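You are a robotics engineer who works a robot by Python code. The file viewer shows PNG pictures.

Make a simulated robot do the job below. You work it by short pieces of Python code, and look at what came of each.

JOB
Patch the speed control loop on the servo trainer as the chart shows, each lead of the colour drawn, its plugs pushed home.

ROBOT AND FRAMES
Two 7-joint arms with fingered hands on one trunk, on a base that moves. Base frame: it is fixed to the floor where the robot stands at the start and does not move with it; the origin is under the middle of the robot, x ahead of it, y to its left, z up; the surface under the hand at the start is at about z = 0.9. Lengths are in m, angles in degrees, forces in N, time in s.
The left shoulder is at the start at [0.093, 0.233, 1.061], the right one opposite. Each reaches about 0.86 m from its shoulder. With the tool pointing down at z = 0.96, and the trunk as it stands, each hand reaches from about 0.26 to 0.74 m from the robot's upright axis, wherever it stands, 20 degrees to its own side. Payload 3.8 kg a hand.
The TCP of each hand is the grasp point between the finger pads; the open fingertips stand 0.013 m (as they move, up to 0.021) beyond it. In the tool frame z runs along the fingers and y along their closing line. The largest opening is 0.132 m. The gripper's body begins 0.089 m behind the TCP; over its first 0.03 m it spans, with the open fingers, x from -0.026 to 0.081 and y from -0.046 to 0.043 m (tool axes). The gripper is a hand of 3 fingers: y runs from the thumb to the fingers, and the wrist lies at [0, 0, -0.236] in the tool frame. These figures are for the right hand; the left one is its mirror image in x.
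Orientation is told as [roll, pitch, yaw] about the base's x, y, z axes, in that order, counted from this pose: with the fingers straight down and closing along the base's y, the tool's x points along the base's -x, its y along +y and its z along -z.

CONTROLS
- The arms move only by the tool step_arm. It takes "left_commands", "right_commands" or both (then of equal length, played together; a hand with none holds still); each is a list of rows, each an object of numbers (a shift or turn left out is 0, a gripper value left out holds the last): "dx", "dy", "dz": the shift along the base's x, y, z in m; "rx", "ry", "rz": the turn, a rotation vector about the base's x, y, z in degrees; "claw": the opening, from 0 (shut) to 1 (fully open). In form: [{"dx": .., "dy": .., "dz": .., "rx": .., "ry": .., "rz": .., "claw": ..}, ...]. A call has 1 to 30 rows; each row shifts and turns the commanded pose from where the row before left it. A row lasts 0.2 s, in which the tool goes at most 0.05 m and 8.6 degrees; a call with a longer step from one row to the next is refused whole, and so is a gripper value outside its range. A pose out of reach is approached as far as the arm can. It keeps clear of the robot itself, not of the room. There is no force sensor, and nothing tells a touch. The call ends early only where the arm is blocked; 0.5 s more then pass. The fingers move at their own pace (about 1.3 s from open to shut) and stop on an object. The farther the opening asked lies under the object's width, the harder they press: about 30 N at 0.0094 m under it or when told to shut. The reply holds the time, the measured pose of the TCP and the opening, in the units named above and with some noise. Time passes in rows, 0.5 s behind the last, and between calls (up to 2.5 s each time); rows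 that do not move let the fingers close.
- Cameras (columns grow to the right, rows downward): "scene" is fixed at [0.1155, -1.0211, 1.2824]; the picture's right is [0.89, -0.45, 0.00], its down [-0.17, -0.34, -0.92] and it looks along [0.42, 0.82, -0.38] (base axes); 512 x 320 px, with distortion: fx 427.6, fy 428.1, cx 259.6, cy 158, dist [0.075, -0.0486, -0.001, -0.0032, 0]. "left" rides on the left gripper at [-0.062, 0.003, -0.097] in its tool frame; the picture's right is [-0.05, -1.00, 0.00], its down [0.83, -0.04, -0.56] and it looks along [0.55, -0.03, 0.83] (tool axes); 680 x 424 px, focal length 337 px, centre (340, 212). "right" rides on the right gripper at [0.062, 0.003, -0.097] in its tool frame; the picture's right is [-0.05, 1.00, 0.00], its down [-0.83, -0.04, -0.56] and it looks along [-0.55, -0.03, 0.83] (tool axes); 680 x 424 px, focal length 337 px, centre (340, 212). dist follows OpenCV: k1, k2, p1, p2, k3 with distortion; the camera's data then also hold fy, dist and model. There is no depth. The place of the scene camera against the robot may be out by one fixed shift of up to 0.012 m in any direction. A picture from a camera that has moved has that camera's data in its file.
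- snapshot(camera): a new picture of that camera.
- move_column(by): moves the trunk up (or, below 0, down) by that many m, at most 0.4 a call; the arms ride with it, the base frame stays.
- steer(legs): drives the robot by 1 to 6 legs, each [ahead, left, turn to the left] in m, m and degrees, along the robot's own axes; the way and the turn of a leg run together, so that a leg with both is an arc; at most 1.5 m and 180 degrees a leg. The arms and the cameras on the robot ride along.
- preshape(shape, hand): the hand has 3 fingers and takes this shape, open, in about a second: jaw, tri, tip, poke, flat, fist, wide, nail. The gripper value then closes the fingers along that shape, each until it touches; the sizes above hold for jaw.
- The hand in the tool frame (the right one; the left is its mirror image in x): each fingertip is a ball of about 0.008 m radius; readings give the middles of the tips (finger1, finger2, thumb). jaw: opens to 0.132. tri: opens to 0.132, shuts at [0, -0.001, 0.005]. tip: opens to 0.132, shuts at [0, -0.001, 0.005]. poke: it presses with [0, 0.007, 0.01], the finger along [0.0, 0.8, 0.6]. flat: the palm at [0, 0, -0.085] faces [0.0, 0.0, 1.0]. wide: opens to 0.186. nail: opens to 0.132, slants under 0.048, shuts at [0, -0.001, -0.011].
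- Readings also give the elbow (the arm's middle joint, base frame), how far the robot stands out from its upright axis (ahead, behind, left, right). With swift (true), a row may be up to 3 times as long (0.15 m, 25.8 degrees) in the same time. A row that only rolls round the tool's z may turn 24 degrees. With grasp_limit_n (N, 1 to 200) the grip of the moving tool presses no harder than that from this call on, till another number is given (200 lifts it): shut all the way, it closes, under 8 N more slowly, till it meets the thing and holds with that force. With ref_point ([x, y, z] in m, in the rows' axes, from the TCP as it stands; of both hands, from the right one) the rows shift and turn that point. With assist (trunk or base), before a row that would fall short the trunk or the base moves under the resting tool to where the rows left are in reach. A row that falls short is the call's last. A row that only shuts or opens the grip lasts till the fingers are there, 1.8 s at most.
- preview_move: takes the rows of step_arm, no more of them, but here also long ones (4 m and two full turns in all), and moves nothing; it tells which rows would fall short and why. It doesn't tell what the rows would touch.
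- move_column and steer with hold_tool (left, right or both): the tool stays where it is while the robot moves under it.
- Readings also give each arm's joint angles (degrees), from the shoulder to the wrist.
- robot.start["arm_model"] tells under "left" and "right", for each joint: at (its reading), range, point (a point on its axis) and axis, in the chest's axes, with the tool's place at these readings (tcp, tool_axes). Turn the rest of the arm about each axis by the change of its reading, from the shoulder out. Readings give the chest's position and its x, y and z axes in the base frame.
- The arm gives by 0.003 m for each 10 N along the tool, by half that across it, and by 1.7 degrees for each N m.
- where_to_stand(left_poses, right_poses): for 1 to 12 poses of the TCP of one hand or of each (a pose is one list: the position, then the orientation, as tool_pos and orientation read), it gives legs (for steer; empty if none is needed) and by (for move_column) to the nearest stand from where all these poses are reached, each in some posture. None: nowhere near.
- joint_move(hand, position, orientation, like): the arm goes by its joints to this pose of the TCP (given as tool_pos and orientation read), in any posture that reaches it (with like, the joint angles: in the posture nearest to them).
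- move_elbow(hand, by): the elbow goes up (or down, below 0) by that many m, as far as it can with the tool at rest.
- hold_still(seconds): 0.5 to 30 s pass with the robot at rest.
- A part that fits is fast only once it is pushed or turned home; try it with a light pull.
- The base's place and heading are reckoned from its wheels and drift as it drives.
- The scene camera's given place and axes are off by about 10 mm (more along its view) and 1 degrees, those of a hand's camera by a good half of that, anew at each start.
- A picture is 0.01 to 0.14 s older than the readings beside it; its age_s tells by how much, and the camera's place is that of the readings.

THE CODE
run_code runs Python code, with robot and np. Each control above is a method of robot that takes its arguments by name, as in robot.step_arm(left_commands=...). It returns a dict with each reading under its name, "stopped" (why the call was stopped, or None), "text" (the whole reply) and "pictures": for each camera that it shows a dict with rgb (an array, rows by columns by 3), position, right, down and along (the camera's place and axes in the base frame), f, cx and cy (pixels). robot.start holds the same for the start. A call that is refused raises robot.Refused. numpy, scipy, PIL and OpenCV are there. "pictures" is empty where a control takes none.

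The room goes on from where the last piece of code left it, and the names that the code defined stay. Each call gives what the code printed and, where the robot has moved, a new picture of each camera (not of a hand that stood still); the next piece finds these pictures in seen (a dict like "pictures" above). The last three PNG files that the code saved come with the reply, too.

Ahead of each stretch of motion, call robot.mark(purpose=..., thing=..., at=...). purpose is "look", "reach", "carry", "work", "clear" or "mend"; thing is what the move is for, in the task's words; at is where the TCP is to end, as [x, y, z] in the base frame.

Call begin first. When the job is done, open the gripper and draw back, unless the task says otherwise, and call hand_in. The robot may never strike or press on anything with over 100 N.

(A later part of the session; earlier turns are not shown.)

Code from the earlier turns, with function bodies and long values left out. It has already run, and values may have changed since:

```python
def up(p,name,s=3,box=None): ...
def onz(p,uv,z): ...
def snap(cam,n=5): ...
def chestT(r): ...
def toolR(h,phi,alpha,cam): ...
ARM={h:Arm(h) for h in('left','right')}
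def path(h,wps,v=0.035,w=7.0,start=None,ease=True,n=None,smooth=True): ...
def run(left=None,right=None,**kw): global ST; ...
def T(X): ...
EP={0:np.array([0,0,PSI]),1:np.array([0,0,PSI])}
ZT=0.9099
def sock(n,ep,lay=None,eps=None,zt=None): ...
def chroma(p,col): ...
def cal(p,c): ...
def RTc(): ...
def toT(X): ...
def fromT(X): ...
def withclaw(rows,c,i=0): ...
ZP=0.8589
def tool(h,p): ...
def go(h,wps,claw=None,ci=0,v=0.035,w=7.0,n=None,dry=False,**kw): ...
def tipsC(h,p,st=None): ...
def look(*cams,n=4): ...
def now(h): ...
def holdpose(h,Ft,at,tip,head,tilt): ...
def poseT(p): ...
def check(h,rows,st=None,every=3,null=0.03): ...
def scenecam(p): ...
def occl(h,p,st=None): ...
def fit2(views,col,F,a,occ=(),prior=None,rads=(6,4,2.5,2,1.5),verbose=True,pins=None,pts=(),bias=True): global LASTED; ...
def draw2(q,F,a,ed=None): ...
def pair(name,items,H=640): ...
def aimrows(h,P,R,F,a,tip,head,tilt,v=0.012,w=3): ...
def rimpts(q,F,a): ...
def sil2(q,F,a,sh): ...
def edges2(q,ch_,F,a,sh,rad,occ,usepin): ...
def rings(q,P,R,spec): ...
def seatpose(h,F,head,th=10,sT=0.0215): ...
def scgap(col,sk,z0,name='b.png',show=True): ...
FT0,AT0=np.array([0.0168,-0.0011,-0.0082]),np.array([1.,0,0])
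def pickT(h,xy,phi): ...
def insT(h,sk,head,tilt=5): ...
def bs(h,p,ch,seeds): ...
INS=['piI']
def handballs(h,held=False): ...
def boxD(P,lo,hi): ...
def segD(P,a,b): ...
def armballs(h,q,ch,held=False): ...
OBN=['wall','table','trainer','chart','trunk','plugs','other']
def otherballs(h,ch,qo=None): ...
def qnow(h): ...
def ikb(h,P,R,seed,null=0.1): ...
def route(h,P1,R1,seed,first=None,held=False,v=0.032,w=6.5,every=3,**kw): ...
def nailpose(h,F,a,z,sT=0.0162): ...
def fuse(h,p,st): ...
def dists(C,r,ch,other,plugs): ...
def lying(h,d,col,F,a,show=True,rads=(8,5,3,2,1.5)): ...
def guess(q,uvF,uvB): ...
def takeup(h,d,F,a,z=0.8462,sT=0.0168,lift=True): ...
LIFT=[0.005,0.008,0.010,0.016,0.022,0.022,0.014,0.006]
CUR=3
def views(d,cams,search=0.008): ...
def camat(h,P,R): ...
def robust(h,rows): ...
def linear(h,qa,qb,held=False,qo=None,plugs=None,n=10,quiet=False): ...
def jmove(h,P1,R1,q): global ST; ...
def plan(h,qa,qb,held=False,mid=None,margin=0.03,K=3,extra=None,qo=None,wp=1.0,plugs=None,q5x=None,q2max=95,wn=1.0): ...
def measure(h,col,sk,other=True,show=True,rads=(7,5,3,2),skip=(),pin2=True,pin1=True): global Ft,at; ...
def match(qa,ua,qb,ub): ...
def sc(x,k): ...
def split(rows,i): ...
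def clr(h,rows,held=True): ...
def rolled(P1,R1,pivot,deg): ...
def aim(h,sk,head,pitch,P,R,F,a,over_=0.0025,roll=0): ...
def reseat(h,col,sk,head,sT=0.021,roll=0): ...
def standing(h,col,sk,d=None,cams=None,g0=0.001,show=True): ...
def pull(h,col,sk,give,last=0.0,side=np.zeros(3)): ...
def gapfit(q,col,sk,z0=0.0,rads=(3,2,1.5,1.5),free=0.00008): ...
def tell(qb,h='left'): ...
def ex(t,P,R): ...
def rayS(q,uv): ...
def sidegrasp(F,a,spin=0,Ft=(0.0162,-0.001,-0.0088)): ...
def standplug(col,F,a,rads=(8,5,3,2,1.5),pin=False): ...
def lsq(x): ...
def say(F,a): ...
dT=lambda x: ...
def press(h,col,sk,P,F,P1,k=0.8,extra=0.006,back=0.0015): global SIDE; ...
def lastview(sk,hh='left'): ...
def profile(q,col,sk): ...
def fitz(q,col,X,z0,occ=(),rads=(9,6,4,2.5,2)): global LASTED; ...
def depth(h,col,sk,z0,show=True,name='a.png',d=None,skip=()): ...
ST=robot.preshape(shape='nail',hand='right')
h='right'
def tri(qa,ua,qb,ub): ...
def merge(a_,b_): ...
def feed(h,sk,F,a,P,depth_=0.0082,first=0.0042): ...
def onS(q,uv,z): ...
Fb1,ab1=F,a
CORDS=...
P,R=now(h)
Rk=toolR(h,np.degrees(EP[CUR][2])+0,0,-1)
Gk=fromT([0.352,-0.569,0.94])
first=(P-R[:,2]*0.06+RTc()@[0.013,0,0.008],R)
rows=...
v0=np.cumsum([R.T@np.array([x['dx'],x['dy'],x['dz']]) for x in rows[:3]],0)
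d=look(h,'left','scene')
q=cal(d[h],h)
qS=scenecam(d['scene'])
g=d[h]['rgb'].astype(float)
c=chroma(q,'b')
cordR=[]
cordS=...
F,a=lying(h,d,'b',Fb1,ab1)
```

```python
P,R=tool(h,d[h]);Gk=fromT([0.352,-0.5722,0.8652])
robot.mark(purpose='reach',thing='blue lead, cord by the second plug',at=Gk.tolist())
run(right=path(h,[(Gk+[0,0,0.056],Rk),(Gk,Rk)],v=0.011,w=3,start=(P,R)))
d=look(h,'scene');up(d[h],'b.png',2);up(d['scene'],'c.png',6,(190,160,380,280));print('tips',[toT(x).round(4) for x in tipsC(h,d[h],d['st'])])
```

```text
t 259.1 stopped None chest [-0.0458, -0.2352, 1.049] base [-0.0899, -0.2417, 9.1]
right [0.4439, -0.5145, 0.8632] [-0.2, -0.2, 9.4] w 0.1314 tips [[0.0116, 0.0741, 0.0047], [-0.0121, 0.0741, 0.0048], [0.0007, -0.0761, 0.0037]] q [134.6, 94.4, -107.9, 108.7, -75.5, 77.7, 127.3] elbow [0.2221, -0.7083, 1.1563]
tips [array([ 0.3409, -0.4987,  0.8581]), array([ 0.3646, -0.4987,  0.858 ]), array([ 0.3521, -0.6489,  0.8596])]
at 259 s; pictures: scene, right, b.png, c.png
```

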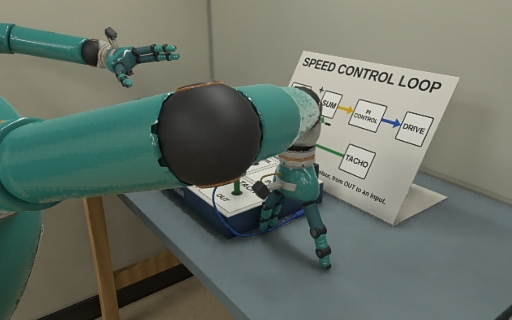

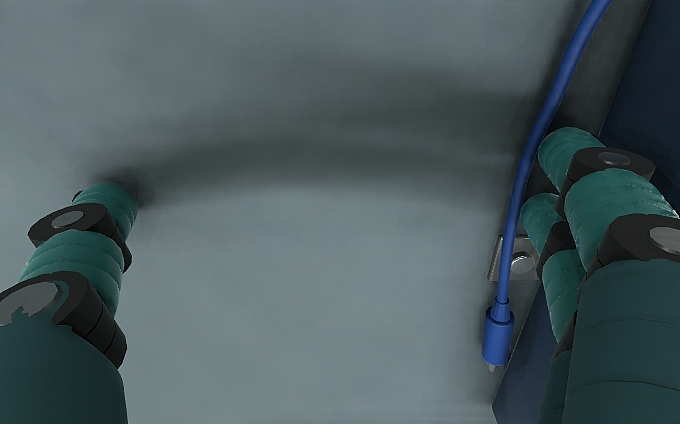

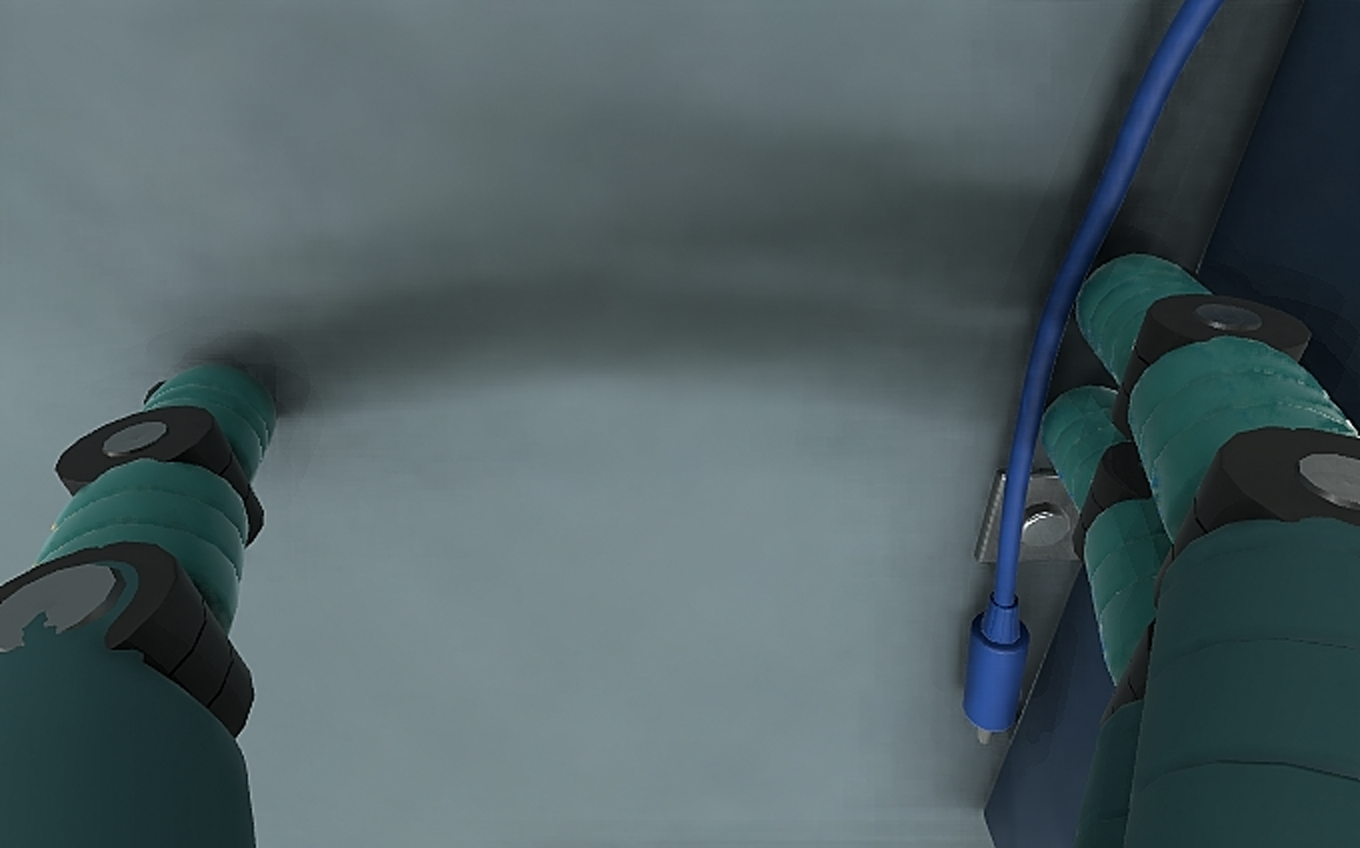

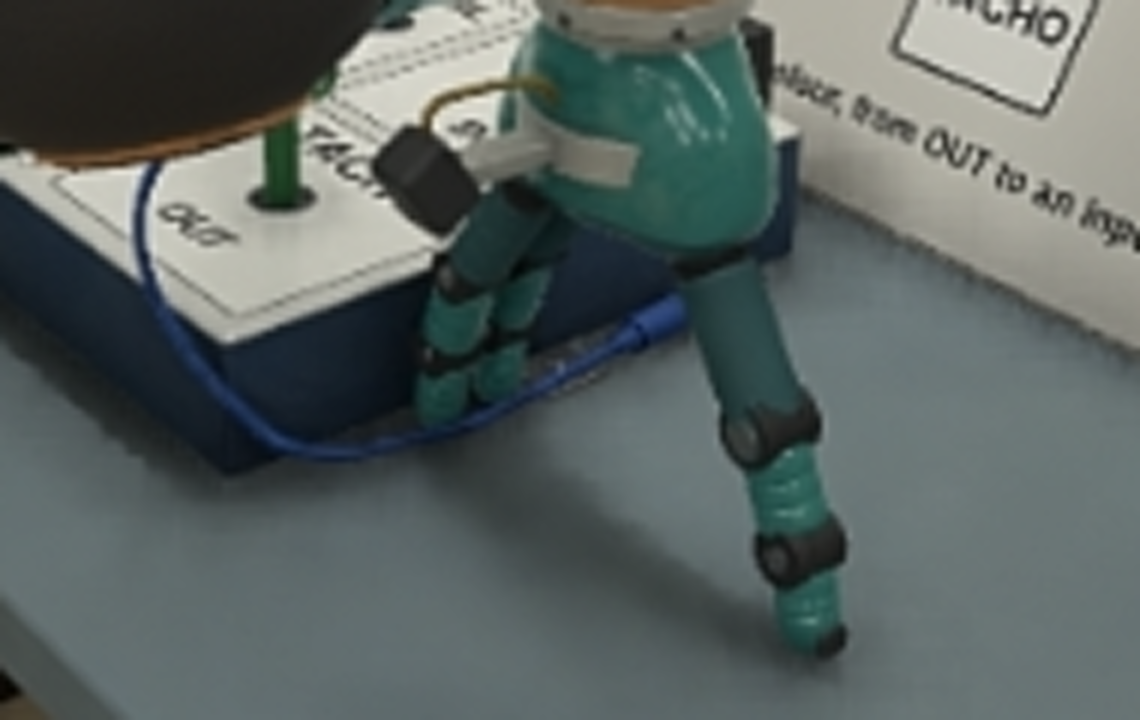

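```python
from PIL import Image
for c in ['right','left','scene']:
    p=robot.snapshot(camera=c)
    pic=p['pictures'][c]
    Image.fromarray(pic['rgb']).resize((pic['rgb'].shape[1]*2,pic['rgb'].shape[0]*2),Image.BICUBIC).save(f'/tmp/s_{c}.png')
```

```text
at 259 s; pictures: s_right.png, s_left.png, s_scene.png
```

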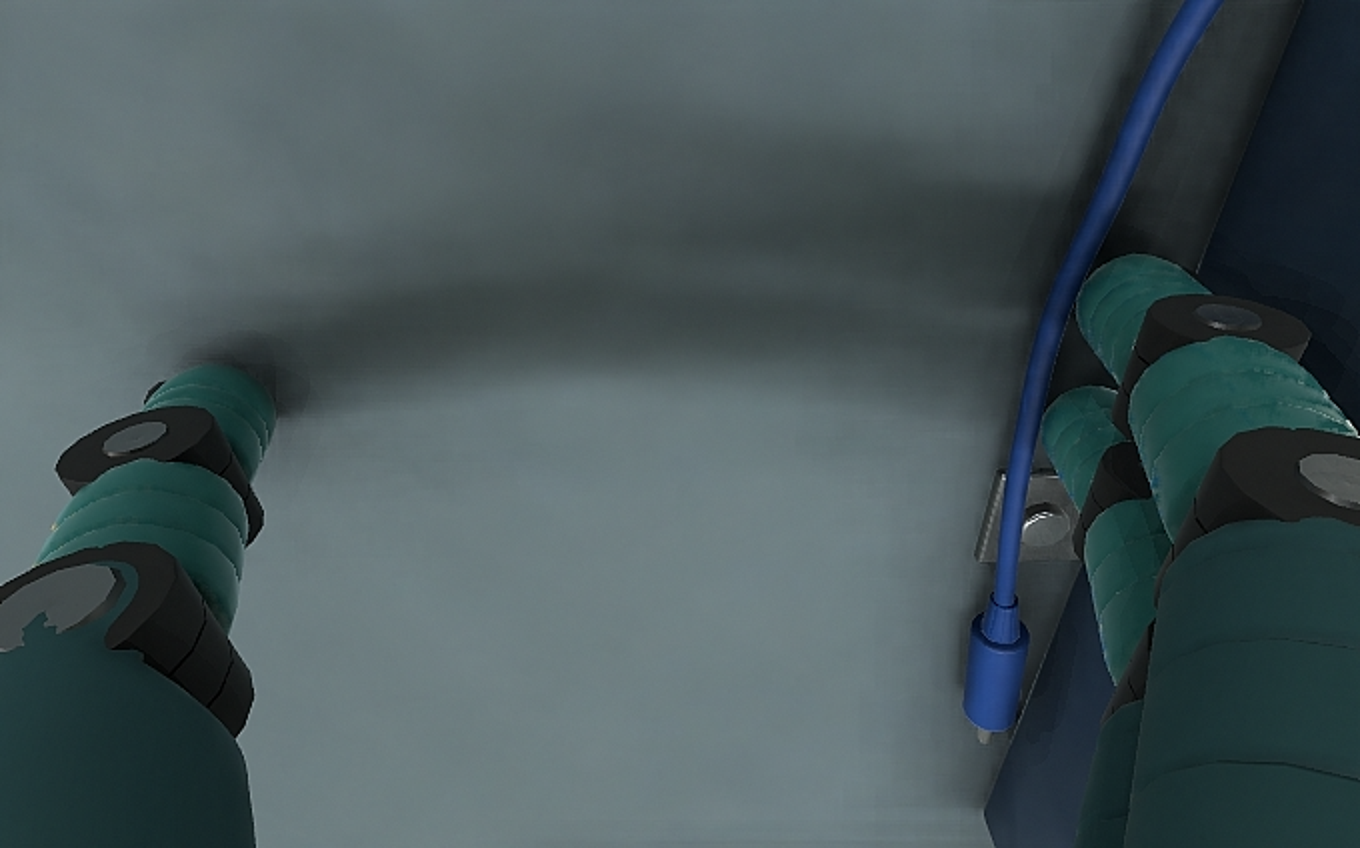

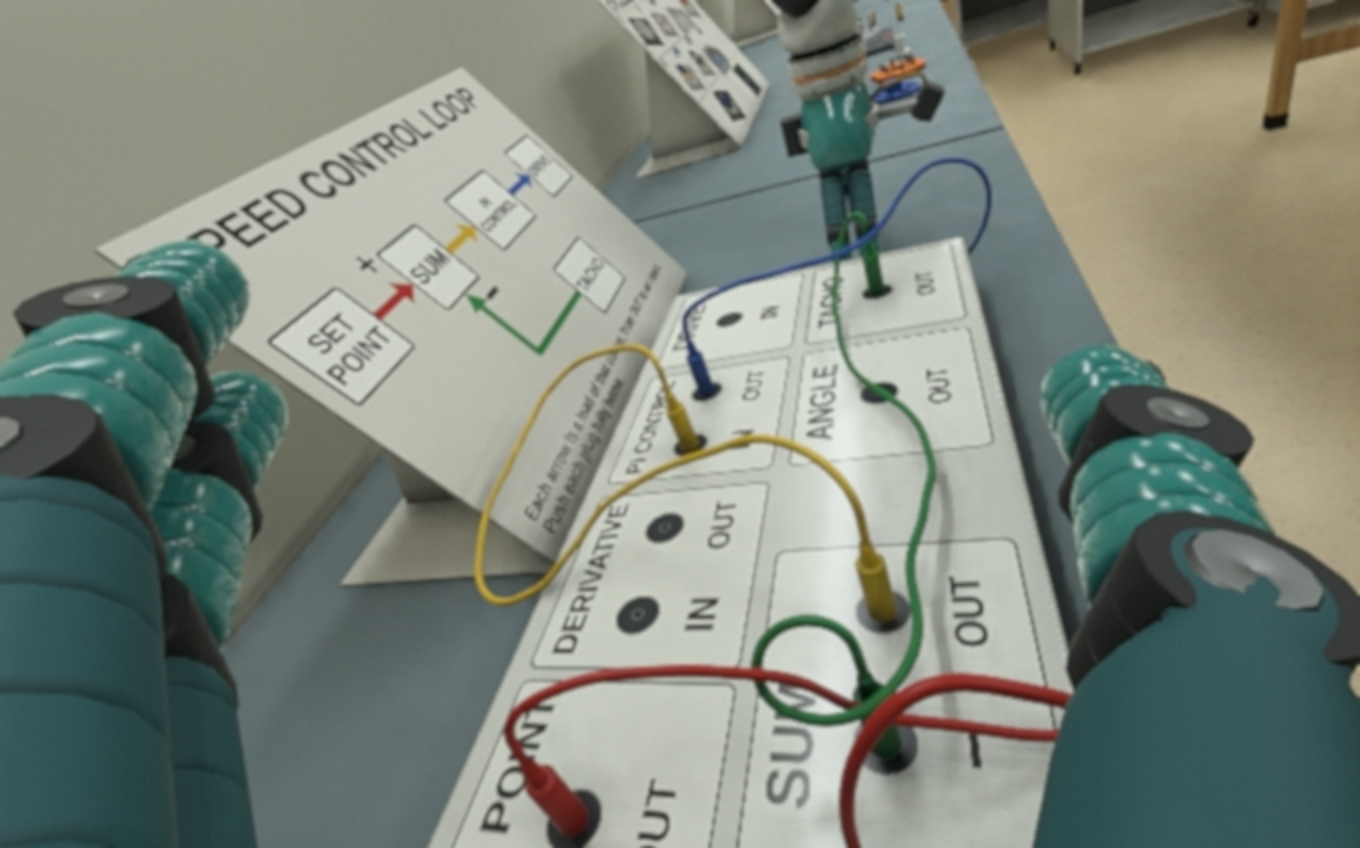

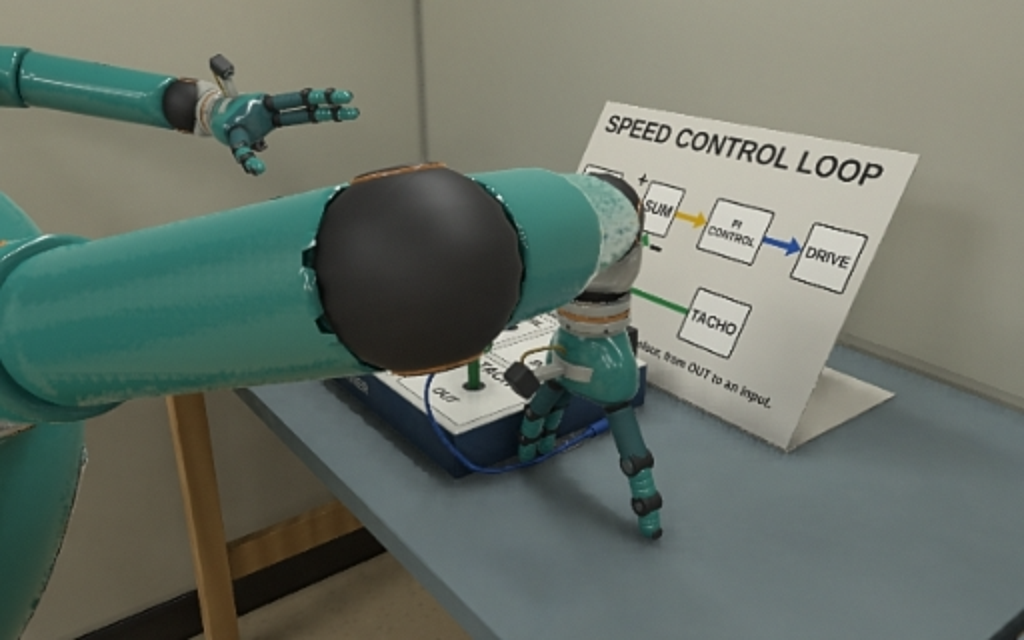

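```python
P,R=now(h);print(toT(P))
w1=fromT(np.array([0.356,-0.625,0.8648]));w2=fromT(np.array([0.385,-0.685,0.8648]));print(w1,w2)
w1[2]=w2[2]=0.8642
robot.mark(purpose='mend',thing='blue plug, drawn clear of the trainer by its cord',at=w2.tolist())
rows=path(h,[(w1,Rk),(w2,Rk)],v=0.014,start=(P,R));print(len(rows));check(h,rows)
run(right=rows)
d=look(h);up(d[h],'a.png',2,(0,0,680,424))
```

```text
[ 0.3526 -0.5728  0.863 ]
[ 0.4558 -0.5654  0.8648] [ 0.4941 -0.6198  0.8648]
11
1 [ 134   95 -108  108  -76   78  126] tcp [ 0.35 -0.58  0.86] el [ 0.1  -0.73  1.15] wr [ 0.35 -0.58  1.1 ] e0.000 m35 [1.0, 0.21, 0.31]
4 [ 133   98 -107  105  -75   79  120] tcp [ 0.35 -0.61  0.87] el [ 0.09 -0.74  1.15] wr [ 0.35 -0.61  1.1 ] e0.000 m36 [1.01, 0.22, 0.32]
7 [ 131   98 -107   98  -75   80  113] tcp [ 0.37 -0.65  0.87] el [ 0.08 -0.74  1.15] wr [ 0.37 -0.65  1.1 ] e0.000 m35 [1.01, 0.22, 0.32]
10 [ 129   97 -106   90  -74   80  106] tcp [ 0.38 -0.68  0.87] el [ 0.09 -0.74  1.14] wr [ 0.38 -0.68  1.1 ] e0.000 m35 [1.01, 0.22, 0.32]
11 [ 129   97 -106   89  -73   80  105] tcp [ 0.38 -0.68  0.87] el [ 0.09 -0.73  1.14] wr [ 0.38 -0.68  1.1 ] e0.000 m34 [1.01, 0.22, 0.32]
t 261.6 stopped None chest [-0.045, -0.2355, 1.0491] base [-0.0899, -0.2417, 9.1]
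right [0.494, -0.6211, 0.8654] [0.0, -0.1, 9.0] w 0.1314 tips [[0.0116, 0.0741, 0.0047], [-0.0121, 0.0741, 0.0048], [0.0007, -0.0761, 0.0037]] q [131.2, 96.3, -109.6, 88.7, -72.6, 79.2, 105.2] elbow [0.2092, -0.7138, 1.1458]
at 262 s; pictures: scene, right, a.png
```

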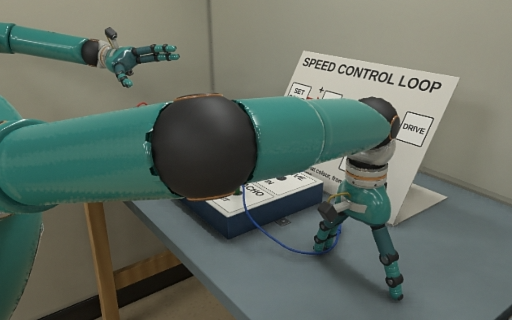

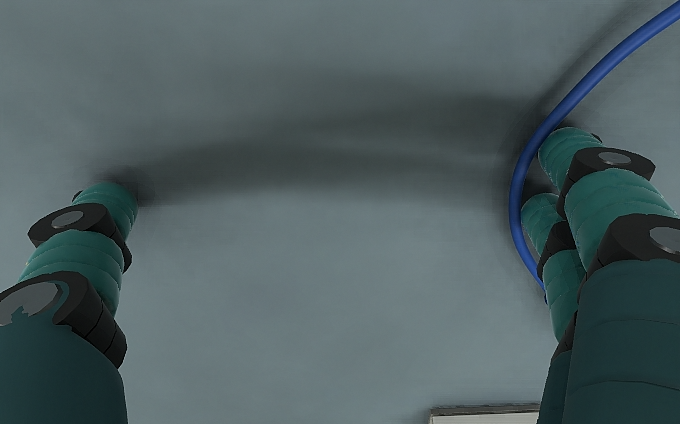

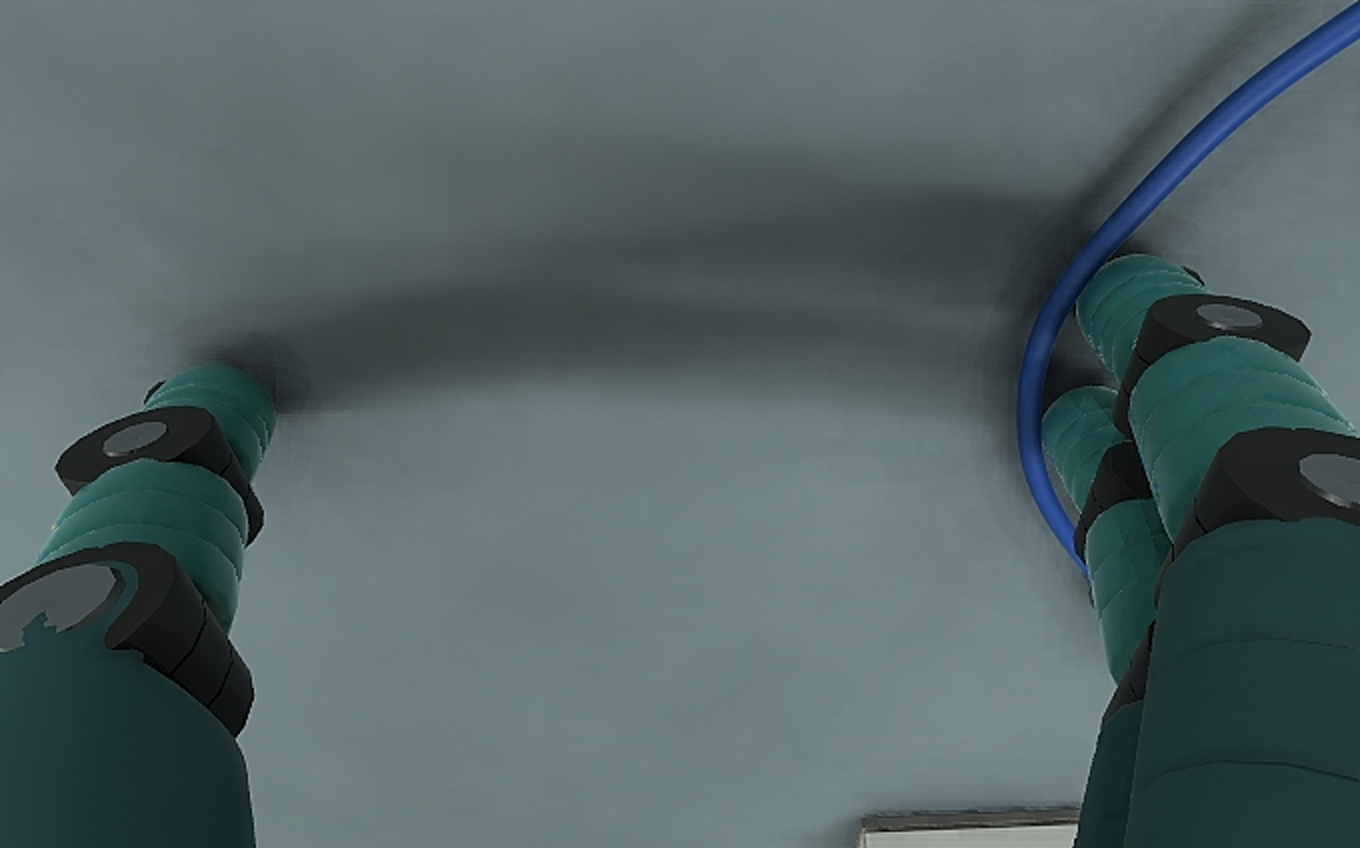

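```python
q=cal(d[h],h)
for uv in [(520,160),(516,215),(527,255),(542,285),(546,298)]:
    print(uv,toT(onz(q,uv,0.855)))
s=snap('scene',4);up(s,'b.png',7,(270,190,400,290))
l=look('left');up(l['left'],'c.png',6,(350,40,520,160))
```

```text
(520, 160) [ 0.3786 -0.6228  0.855 ]
(516, 215) [ 0.4006 -0.6191  0.855 ]
(527, 255) [ 0.4203 -0.6103  0.855 ]
(542, 285) [ 0.4376 -0.5998  0.855 ]
(546, 298) [ 0.4458 -0.5959  0.855 ]
at 263 s; pictures: b.png, c.png
```

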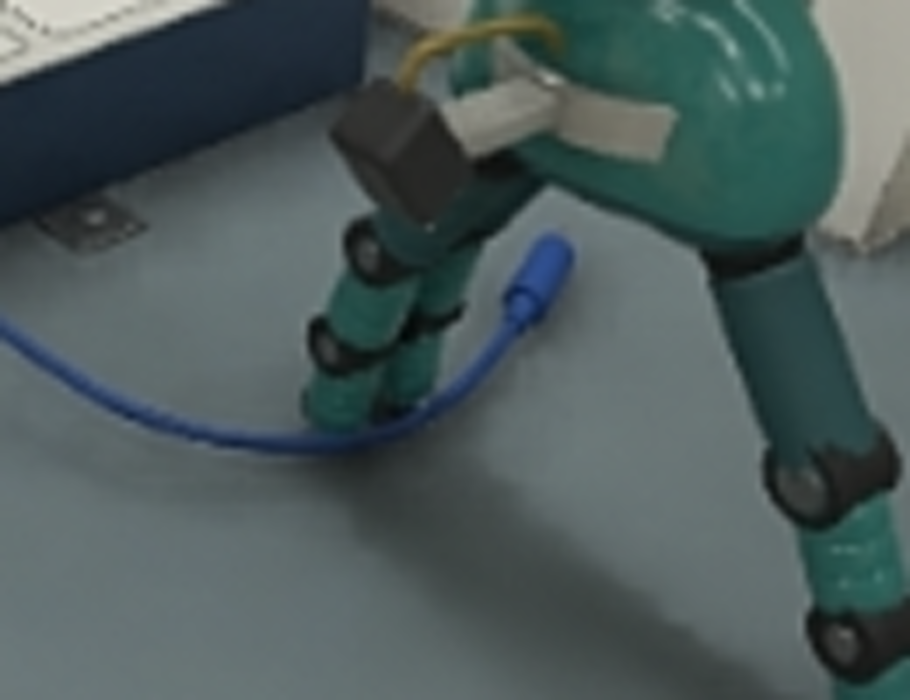

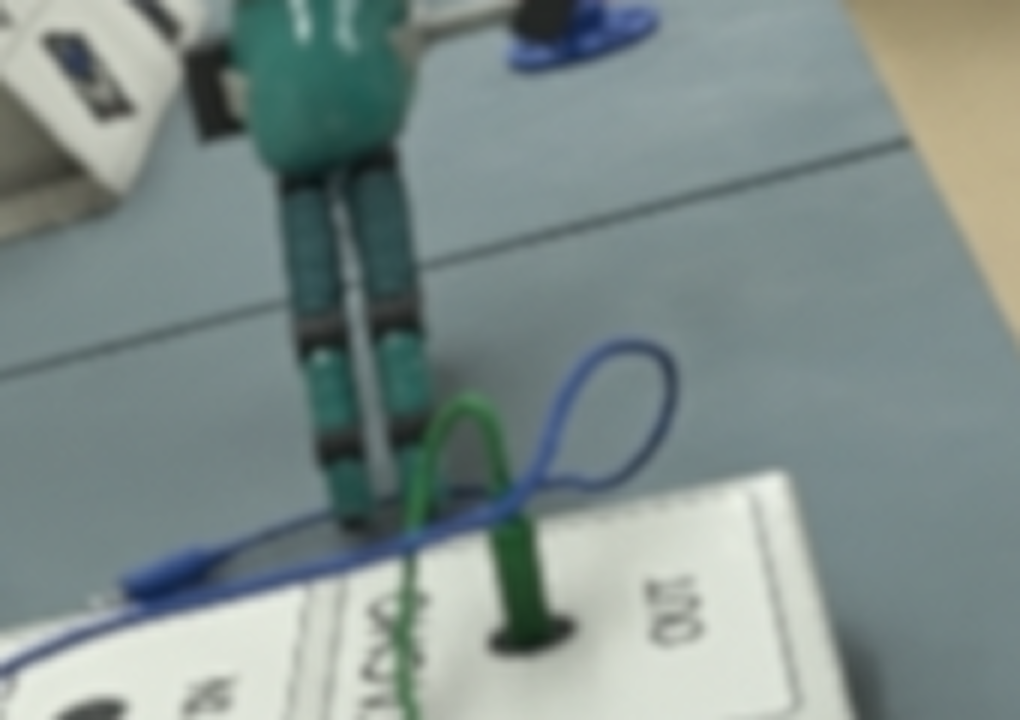

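```python
Fg=fromT(np.array([0.477,-0.576,ZP]));Fg[2]=ZP;ag=RTc()@np.array([np.cos(np.radians(33)),np.sin(np.radians(33)),0])
G,RG=nailpose(h,Fg,ag,0.8595);P,R=now(h)
wa=P+RTc()@np.array([0,0.006,0.014]);wb=P+RTc()@np.array([0.008,0.016,0.04])
Hv=G+[0,0,0.03]
rows=path(h,[(wa,R),(wb,R),(Hv+[0,0,0.018],RG),(Hv,RG)],v=0.022,start=(P,R));rows=withclaw(rows,0.16,3);print(len(rows));check(h,rows);clr(h,rows,False)
```

```text
10
1 [ 132   96 -109   89  -73   81  106] tcp [ 0.38 -0.68  0.87] el [ 0.09 -0.73  1.15] wr [ 0.38 -0.68  1.11] e0.000 m34 [1.01, 0.22, 0.32]
4 [ 134   92 -106   86  -71   85  102] tcp [ 0.41 -0.65  0.9 ] el [ 0.11 -0.72  1.16] wr [ 0.41 -0.65  1.14] e0.000 m30 [1.0, 0.24, 0.32]
7 [ 132   82 -103   79  -70   85   86] tcp [ 0.45 -0.6   0.91] el [ 0.16 -0.69  1.16] wr [ 0.45 -0.6   1.14] e0.000 m30 [0.99, 0.23, 0.31]
10 [ 129   78 -102   77  -70   83   80] tcp [ 0.46 -0.58  0.89] el [ 0.18 -0.67  1.15] wr [ 0.46 -0.58  1.13] e0.000 m31 [0.98, 0.22, 0.3]
[ 132   96 -109   89  -73   80  106] [ 0.38 -0.68  0.87] el [ 0.09 -0.73  1.15] {'wall': 100.9, 'table': 2.3, 'trainer': 13.0, 'chart': 15.2, 'trunk': 31.3, 'plugs': 14.8, 'other': 50.9}
[ 134   96 -108   88  -72   82  106] [ 0.39 -0.68  0.89] el [ 0.09 -0.73  1.15] {'wall': 100.8, 'table': 3.7, 'trainer': 12.7, 'chart': 15.2, 'trunk': 31.2, 'plugs': 14.9, 'other': 50.8}
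[ 135   94 -108   87  -72   84  107] [ 0.39 -0.67  0.9 ] el [ 0.1  -0.73  1.16] {'wall': 100.6, 'table': 5.0, 'trainer': 12.1, 'chart': 14.9, 'trunk': 31.1, 'plugs': 15.1, 'other': 50.4}
[ 135   92 -107   86  -71   85  102] [ 0.41 -0.65  0.9 ] el [ 0.11 -0.72  1.16] {'wall': 100.2, 'table': 5.5, 'trainer': 10.9, 'chart': 14.2, 'trunk': 30.8, 'plugs': 14.9, 'other': 49.8}
[ 134   88 -106   84  -70   84   97] [ 0.42 -0.64  0.91] el [ 0.13 -0.71  1.16] {'wall': 99.7, 'table': 5.5, 'trainer': 9.3, 'chart': 13.1, 'trunk': 30.6, 'plugs': 14.6, 'other': 49.1}
[ 134   85 -106   82  -70   84   92] [ 0.43 -0.62  0.91] el [ 0.14 -0.7   1.16] {'wall': 99.2, 'table': 5.6, 'trainer': 7.9, 'chart': 12.1, 'trunk': 30.2, 'plugs': 13.9, 'other': 48.3}
[ 133   82 -105   79  -69   84   86] [ 0.45 -0.6   0.91] el [ 0.16 -0.69  1.16] {'wall': 98.6, 'table': 5.6, 'trainer': 6.7, 'chart': 10.0, 'trunk': 29.8, 'plugs': 13.0, 'other': 47.5}
[ 132   79 -104   77  -69   84   81] [ 0.46 -0.59  0.9 ] el [ 0.17 -0.68  1.16] {'wall': 98.1, 'table': 5.4, 'trainer': 5.6, 'chart': 8.3, 'trunk': 29.5, 'plugs': 12.5, 'other': 46.8}
[ 132   78 -104   77  -69   83   79] [ 0.46 -0.59  0.9 ] el [ 0.18 -0.67  1.16] {'wall': 97.9, 'table': 4.7, 'trainer': 4.7, 'chart': 7.5, 'trunk': 29.3, 'plugs': 12.3, 'other': 46.4}
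[ 131   78 -104   77  -69   82   80] [ 0.46 -0.58  0.89] el [ 0.18 -0.67  1.15] {'wall': 97.9, 'table': 3.9, 'trainer': 4.2, 'chart': 7.1, 'trunk': 29.3, 'plugs': 12.3, 'other': 46.4}
at 263 s; pictures: none, as the robot has not moved
```

```python
robot.mark(purpose='reach',thing='second blue plug',at=nailpose(h,Fg,ag,0.8462)[0].tolist())
run(right=rows)
d=look(h);up(d[h],'b.png',2,(0,0,680,424))
```

```text
t 265.4 stopped None chest [-0.0443, -0.2337, 1.0474] base [-0.09, -0.2417, 9.1]
right [0.5535, -0.5073, 0.8903] [0.3, 0.4, 42.5] w 0.026 tips [[0.0115, 0.0208, -0.0108], [-0.0126, 0.019, -0.0109], [0.0004, -0.029, -0.012]] q [131.6, 77.4, -105.2, 76.5, -68.6, 82.7, 79.2] elbow [0.2892, -0.6384, 1.1566]
at 265 s; pictures: scene, right, b.png
```

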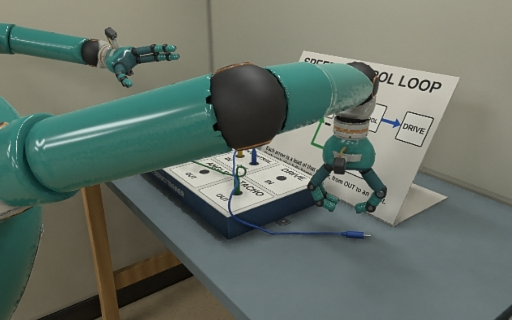

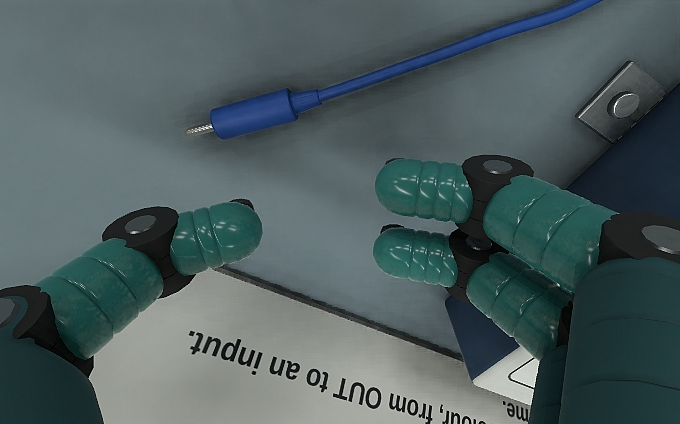

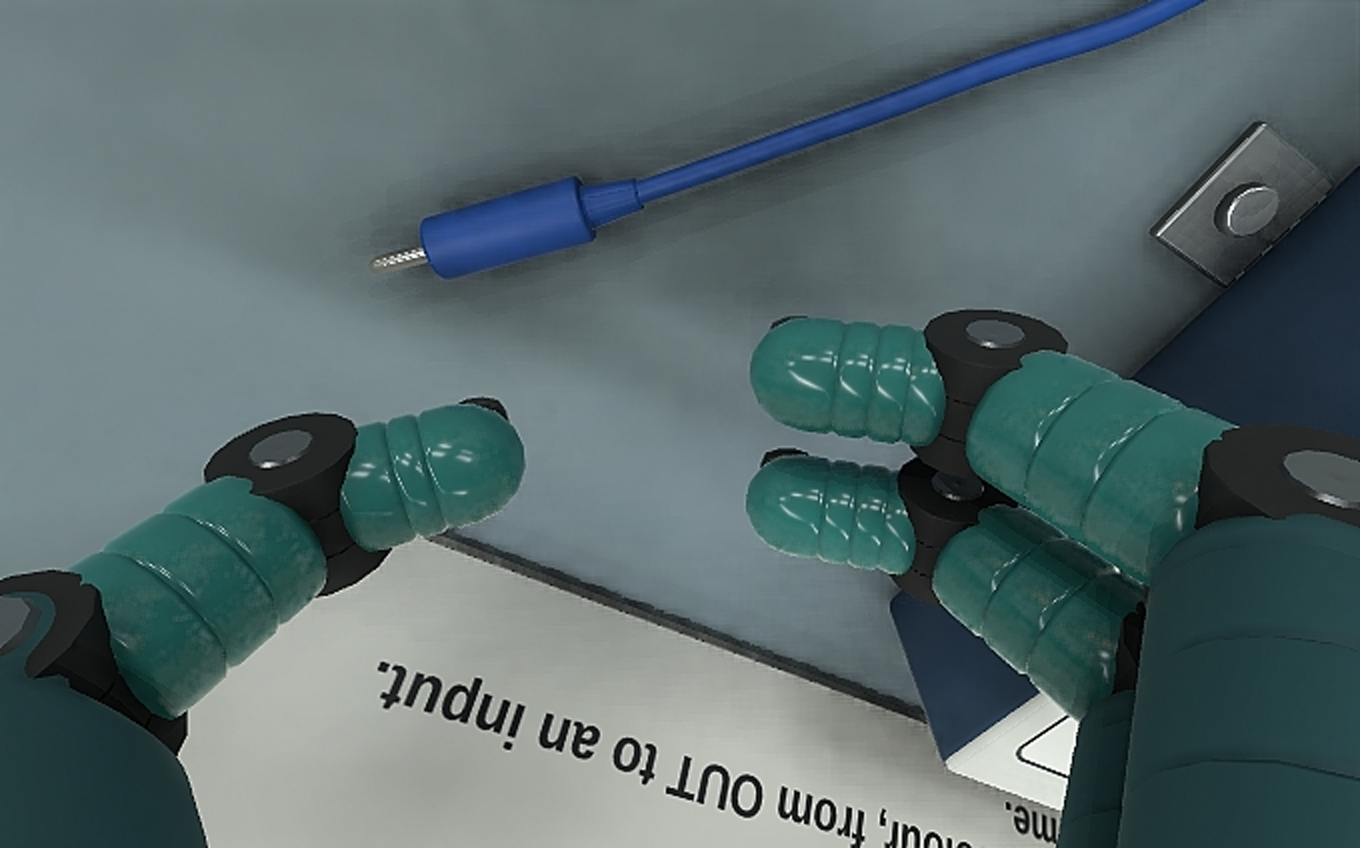

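```python
F,a=lying(h,d,'b',*guess(cal(d[h],h),(213,123),(294,104)))
print(toT(F),np.degrees(np.arctan2(*(RTc().T@a)[[1,0]])))
G,RG=nailpose(h,F,a,0.8595)
print(ikb(h,G,RG,qnow(h),0).round(), ARM[h].lo,ARM[h].hi)
rows=go(h,[(G+[0,0,.028],RG),(G,RG)],v=0.016,w=8,dry=True);print(len(rows));clr(h,rows,False)
```

```text
plug F [ 0.5695 -0.5493  0.8572] az -35.8 n 48 in tool [ 16.4 -41.1  32.7] [-0.204 -0.979 -0.007]
[ 0.4709 -0.6276  0.8572] -45.12736353894108
[ 132.   79. -113.   76.  -66.   77.  152.] [ -66.  -23. -147.    2. -164. -115. -172.] [170. 147. 147. 144. 164. 115. 172.]
14
[ 132   77 -105   76  -69   83   82] [ 0.46 -0.58  0.89] el [ 0.18 -0.67  1.15] {'wall': 97.7, 'table': 3.9, 'trainer': 4.1, 'chart': 7.3, 'trunk': 29.3, 'plugs': 12.4, 'other': 46.1}
[ 132   78 -106   76  -68   82   87] [ 0.46 -0.59  0.89] el [ 0.18 -0.67  1.16] {'wall': 97.7, 'table': 3.9, 'trainer': 4.2, 'chart': 7.7, 'trunk': 29.3, 'plugs': 12.4, 'other': 46.2}
[ 132   78 -107   76  -68   82   94] [ 0.46 -0.59  0.89] el [ 0.18 -0.67  1.16] {'wall': 97.7, 'table': 3.9, 'trainer': 4.3, 'chart': 8.4, 'trunk': 29.3, 'plugs': 12.6, 'other': 46.2}
[ 133   78 -107   76  -68   82  101] [ 0.46 -0.59  0.89] el [ 0.18 -0.67  1.16] {'wall': 97.7, 'table': 3.8, 'trainer': 4.6, 'chart': 8.4, 'trunk': 29.4, 'plugs': 12.9, 'other': 46.3}
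[ 133   78 -108   76  -68   82  108] [ 0.46 -0.59  0.89] el [ 0.18 -0.67  1.16] {'wall': 97.8, 'table': 3.8, 'trainer': 4.9, 'chart': 8.2, 'trunk': 29.4, 'plugs': 13.3, 'other': 46.3}
[ 133   78 -109   76  -67   81  115] [ 0.46 -0.6   0.89] el [ 0.18 -0.67  1.16] {'wall': 97.8, 'table': 3.8, 'trainer': 5.1, 'chart': 8.0, 'trunk': 29.4, 'plugs': 13.9, 'other': 46.4}
[ 133   78 -109   76  -67   81  122] [ 0.46 -0.6   0.89] el [ 0.17 -0.67  1.16] {'wall': 97.8, 'table': 3.8, 'trainer': 5.3, 'chart': 7.7, 'trunk': 29.4, 'plugs': 14.4, 'other': 46.4}
[ 134   79 -110   75  -67   81  129] [ 0.46 -0.6   0.89] el [ 0.17 -0.67  1.16] {'wall': 97.8, 'table': 3.7, 'trainer': 5.7, 'chart': 7.1, 'trunk': 29.4, 'plugs': 13.9, 'other': 46.5}
[ 134   79 -111   75  -67   81  137] [ 0.46 -0.61  0.89] el [ 0.17 -0.67  1.16] {'wall': 97.9, 'table': 3.7, 'trainer': 6.1, 'chart': 6.6, 'trunk': 29.5, 'plugs': 13.5, 'other': 46.5}
[ 134   79 -111   75  -66   81  144] [ 0.46 -0.61  0.89] el [ 0.17 -0.67  1.16] {'wall': 97.9, 'table': 3.7, 'trainer': 6.6, 'chart': 6.1, 'trunk': 29.5, 'plugs': 13.2, 'other': 46.5}
[ 134   79 -112   75  -66   80  151] [ 0.46 -0.61  0.88] el [ 0.17 -0.67  1.16] {'wall': 97.9, 'table': 3.4, 'trainer': 7.0, 'chart': 5.6, 'trunk': 29.5, 'plugs': 13.0, 'other': 46.6}
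[ 134   79 -112   75  -66   79  153] [ 0.46 -0.61  0.88] el [ 0.17 -0.68  1.16] {'wall': 97.9, 'table': 2.5, 'trainer': 7.1, 'chart': 5.2, 'trunk': 29.5, 'plugs': 12.9, 'other': 46.6}
[ 133   79 -113   76  -66   78  153] [ 0.46 -0.61  0.87] el [ 0.17 -0.68  1.15] {'wall': 97.9, 'table': 1.5, 'trainer': 7.0, 'chart': 4.8, 'trunk': 29.5, 'plugs': 12.9, 'other': 46.5}
[ 132   79 -113   76  -66   77  153] [ 0.46 -0.61  0.86] el [ 0.17 -0.68  1.15] {'wall': 98.0, 'table': 0.9, 'trainer': 6.9, 'chart': 4.5, 'trunk': 29.5, 'plugs': 12.9, 'other': 46.5}
at 265 s; pictures: a.png
```

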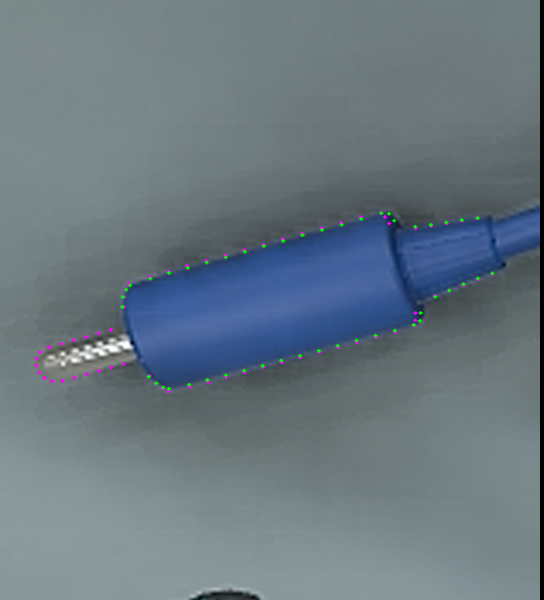

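```python
robot.mark(purpose='reach',thing='second blue plug',at=nailpose(h,F,a,0.8462)[0].tolist())
go(h,[(G+[0,0,.022],RG),(G,RG)],v=0.016,w=8)
d=look(h);F,a=lying(h,d,'b',F,a,rads=(5,3,2,1.5))
```

```text
t 268.6 stopped None chest [-0.0443, -0.2351, 1.049] base [-0.0899, -0.2417, 9.1]
right [0.5575, -0.5379, 0.8582] [-0.2, -0.3, -35.7] w 0.0205 tips [[0.0127, 0.0174, -0.0107], [-0.012, 0.0188, -0.0111], [0.0001, -0.0187, -0.0124]] q [130.6, 78.8, -111.0, 75.9, -67.5, 77.0, 153.2] elbow [0.2847, -0.6494, 1.1517]
  off target mm [ 1.   0.9 -1.4] deg [-0.32 -0.1   0.05]
plug F [ 0.5706 -0.5485  0.8572] az -35.7 n 46 in tool [-16.3  -1.1   1. ] [-1.     0.001  0.005]
at 269 s; pictures: scene, right, a.png
```

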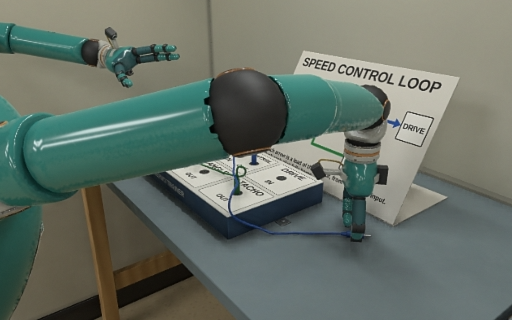

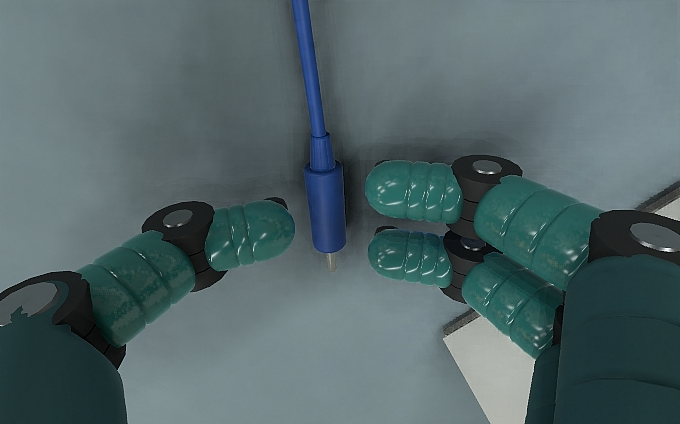

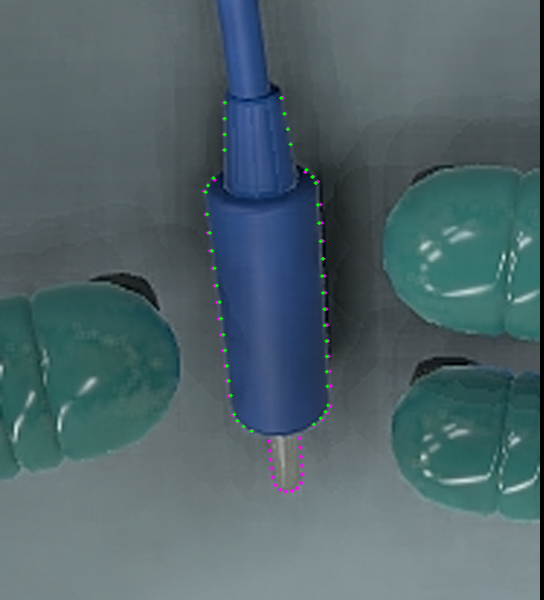

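```python
d1=takeup(h,d,F,a,sT=0.0162)
```

```text
t 269.5 stopped None chest [-0.0444, -0.2351, 1.049] base [-0.0899, -0.2417, 9.1]
right [0.5569, -0.5382, 0.847] [-0.2, -0.3, -35.7] w 0.0205 tips [[0.0127, 0.0174, -0.0107], [-0.012, 0.0188, -0.0111], [0.0001, -0.0187, -0.0124]] q [129.3, 78.5, -111.1, 76.1, -67.7, 75.6, 153.3] elbow [0.2876, -0.6469, 1.147]
t 270.4 stopped None chest [-0.0444, -0.235, 1.049] base [-0.0899, -0.2417, 9.1]
right [0.557, -0.538, 0.8475] [-0.2, -0.3, -35.7] w 0.0096 tips [[0.0118, 0.0124, -0.0108], [-0.0116, 0.0136, -0.0112], [0.0003, -0.0132, -0.0127]] q [129.4, 78.5, -111.1, 76.1, -67.7, 75.6, 153.3] elbow [0.2876, -0.6469, 1.147]
at 270 s; pictures: scene, right, b.png
```

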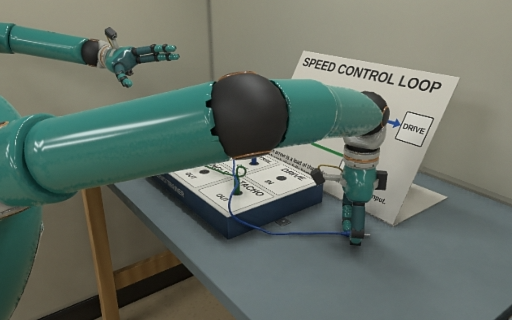

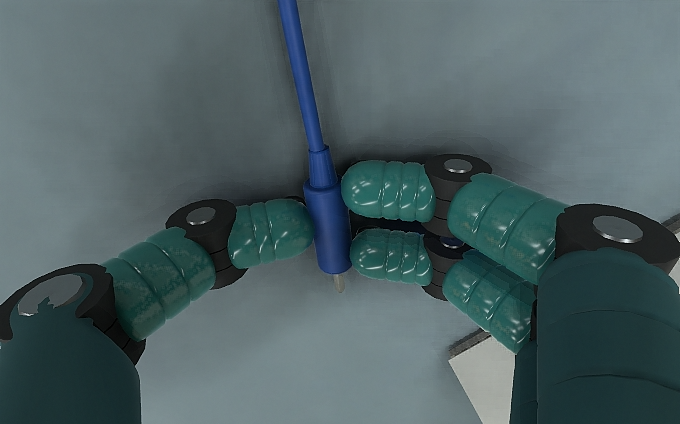

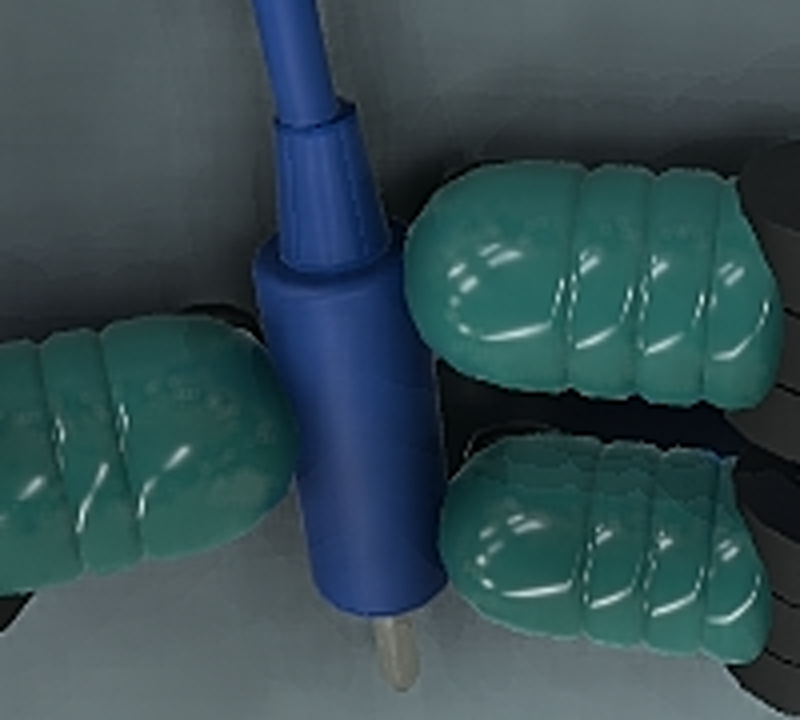

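```python
sk='drv';head=85;THING='blue plug into DRIVE IN'
Ft,at=(FT0-[0.0004,0,0])*[-1,1,1],-AT0
Hh,RH=holdpose(h,Ft,at,sock(sk,CUR)+[0,0,0.018],head,6)
robot.mark(purpose='carry',thing='second blue plug to DRIVE IN',at=Hh.tolist())
run(right=[{'dz':z} for z in LIFT])
d=look(h);up(d[h],'b.png',2,(0,0,680,424))
seed=[118,78,-118,80,31,68,145]
for hd in (75,85,95):
    Hh,RH=holdpose(h,Ft,at,sock(sk,CUR)+[0,0,0.018],hd,6);qb=ikb(h,Hh,RH,seed);ch=chestT(ST)
    D=dists(*armballs(h,qb,ch,True)[:2],ch,otherballs(h,ch),INS);print(hd,qb.round(),dict(zip(OBN,(D.min(1)*100).round(1).tolist())))
```

```text
t 272.4 stopped None chest [-0.0448, -0.235, 1.0486] base [-0.0899, -0.2417, 9.1]
right [0.5563, -0.5378, 0.9501] [-0.2, -0.3, -35.7] w 0.0095 tips [[0.0123, 0.0105, -0.0105], [-0.012, 0.0126, -0.0117], [0.0003, -0.013, -0.0133]] q [140.3, 78.8, -110.1, 71.1, -65.9, 88.8, 151.2] elbow [0.2794, -0.6414, 1.1787]
75 [ 117.   87. -112.   92.   29.   54.  148.] {'wall': 88.2, 'table': 6.7, 'trainer': 1.7, 'chart': 7.3, 'trunk': 30.8, 'plugs': 1.4, 'other': 36.8}
85 [ 118.   81. -113.   80.   25.   68.  151.] {'wall': 88.5, 'table': 6.7, 'trainer': 1.7, 'chart': 6.7, 'trunk': 30.1, 'plugs': 2.3, 'other': 37.3}
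95 [ 117.   73. -114.   68.   23.   82.  154.] {'wall': 88.4, 'table': 6.7, 'trainer': 1.7, 'chart': 6.2, 'trunk': 29.2, 'plugs': 3.4, 'other': 37.6}
at 272 s; pictures: scene, right, b.png
```

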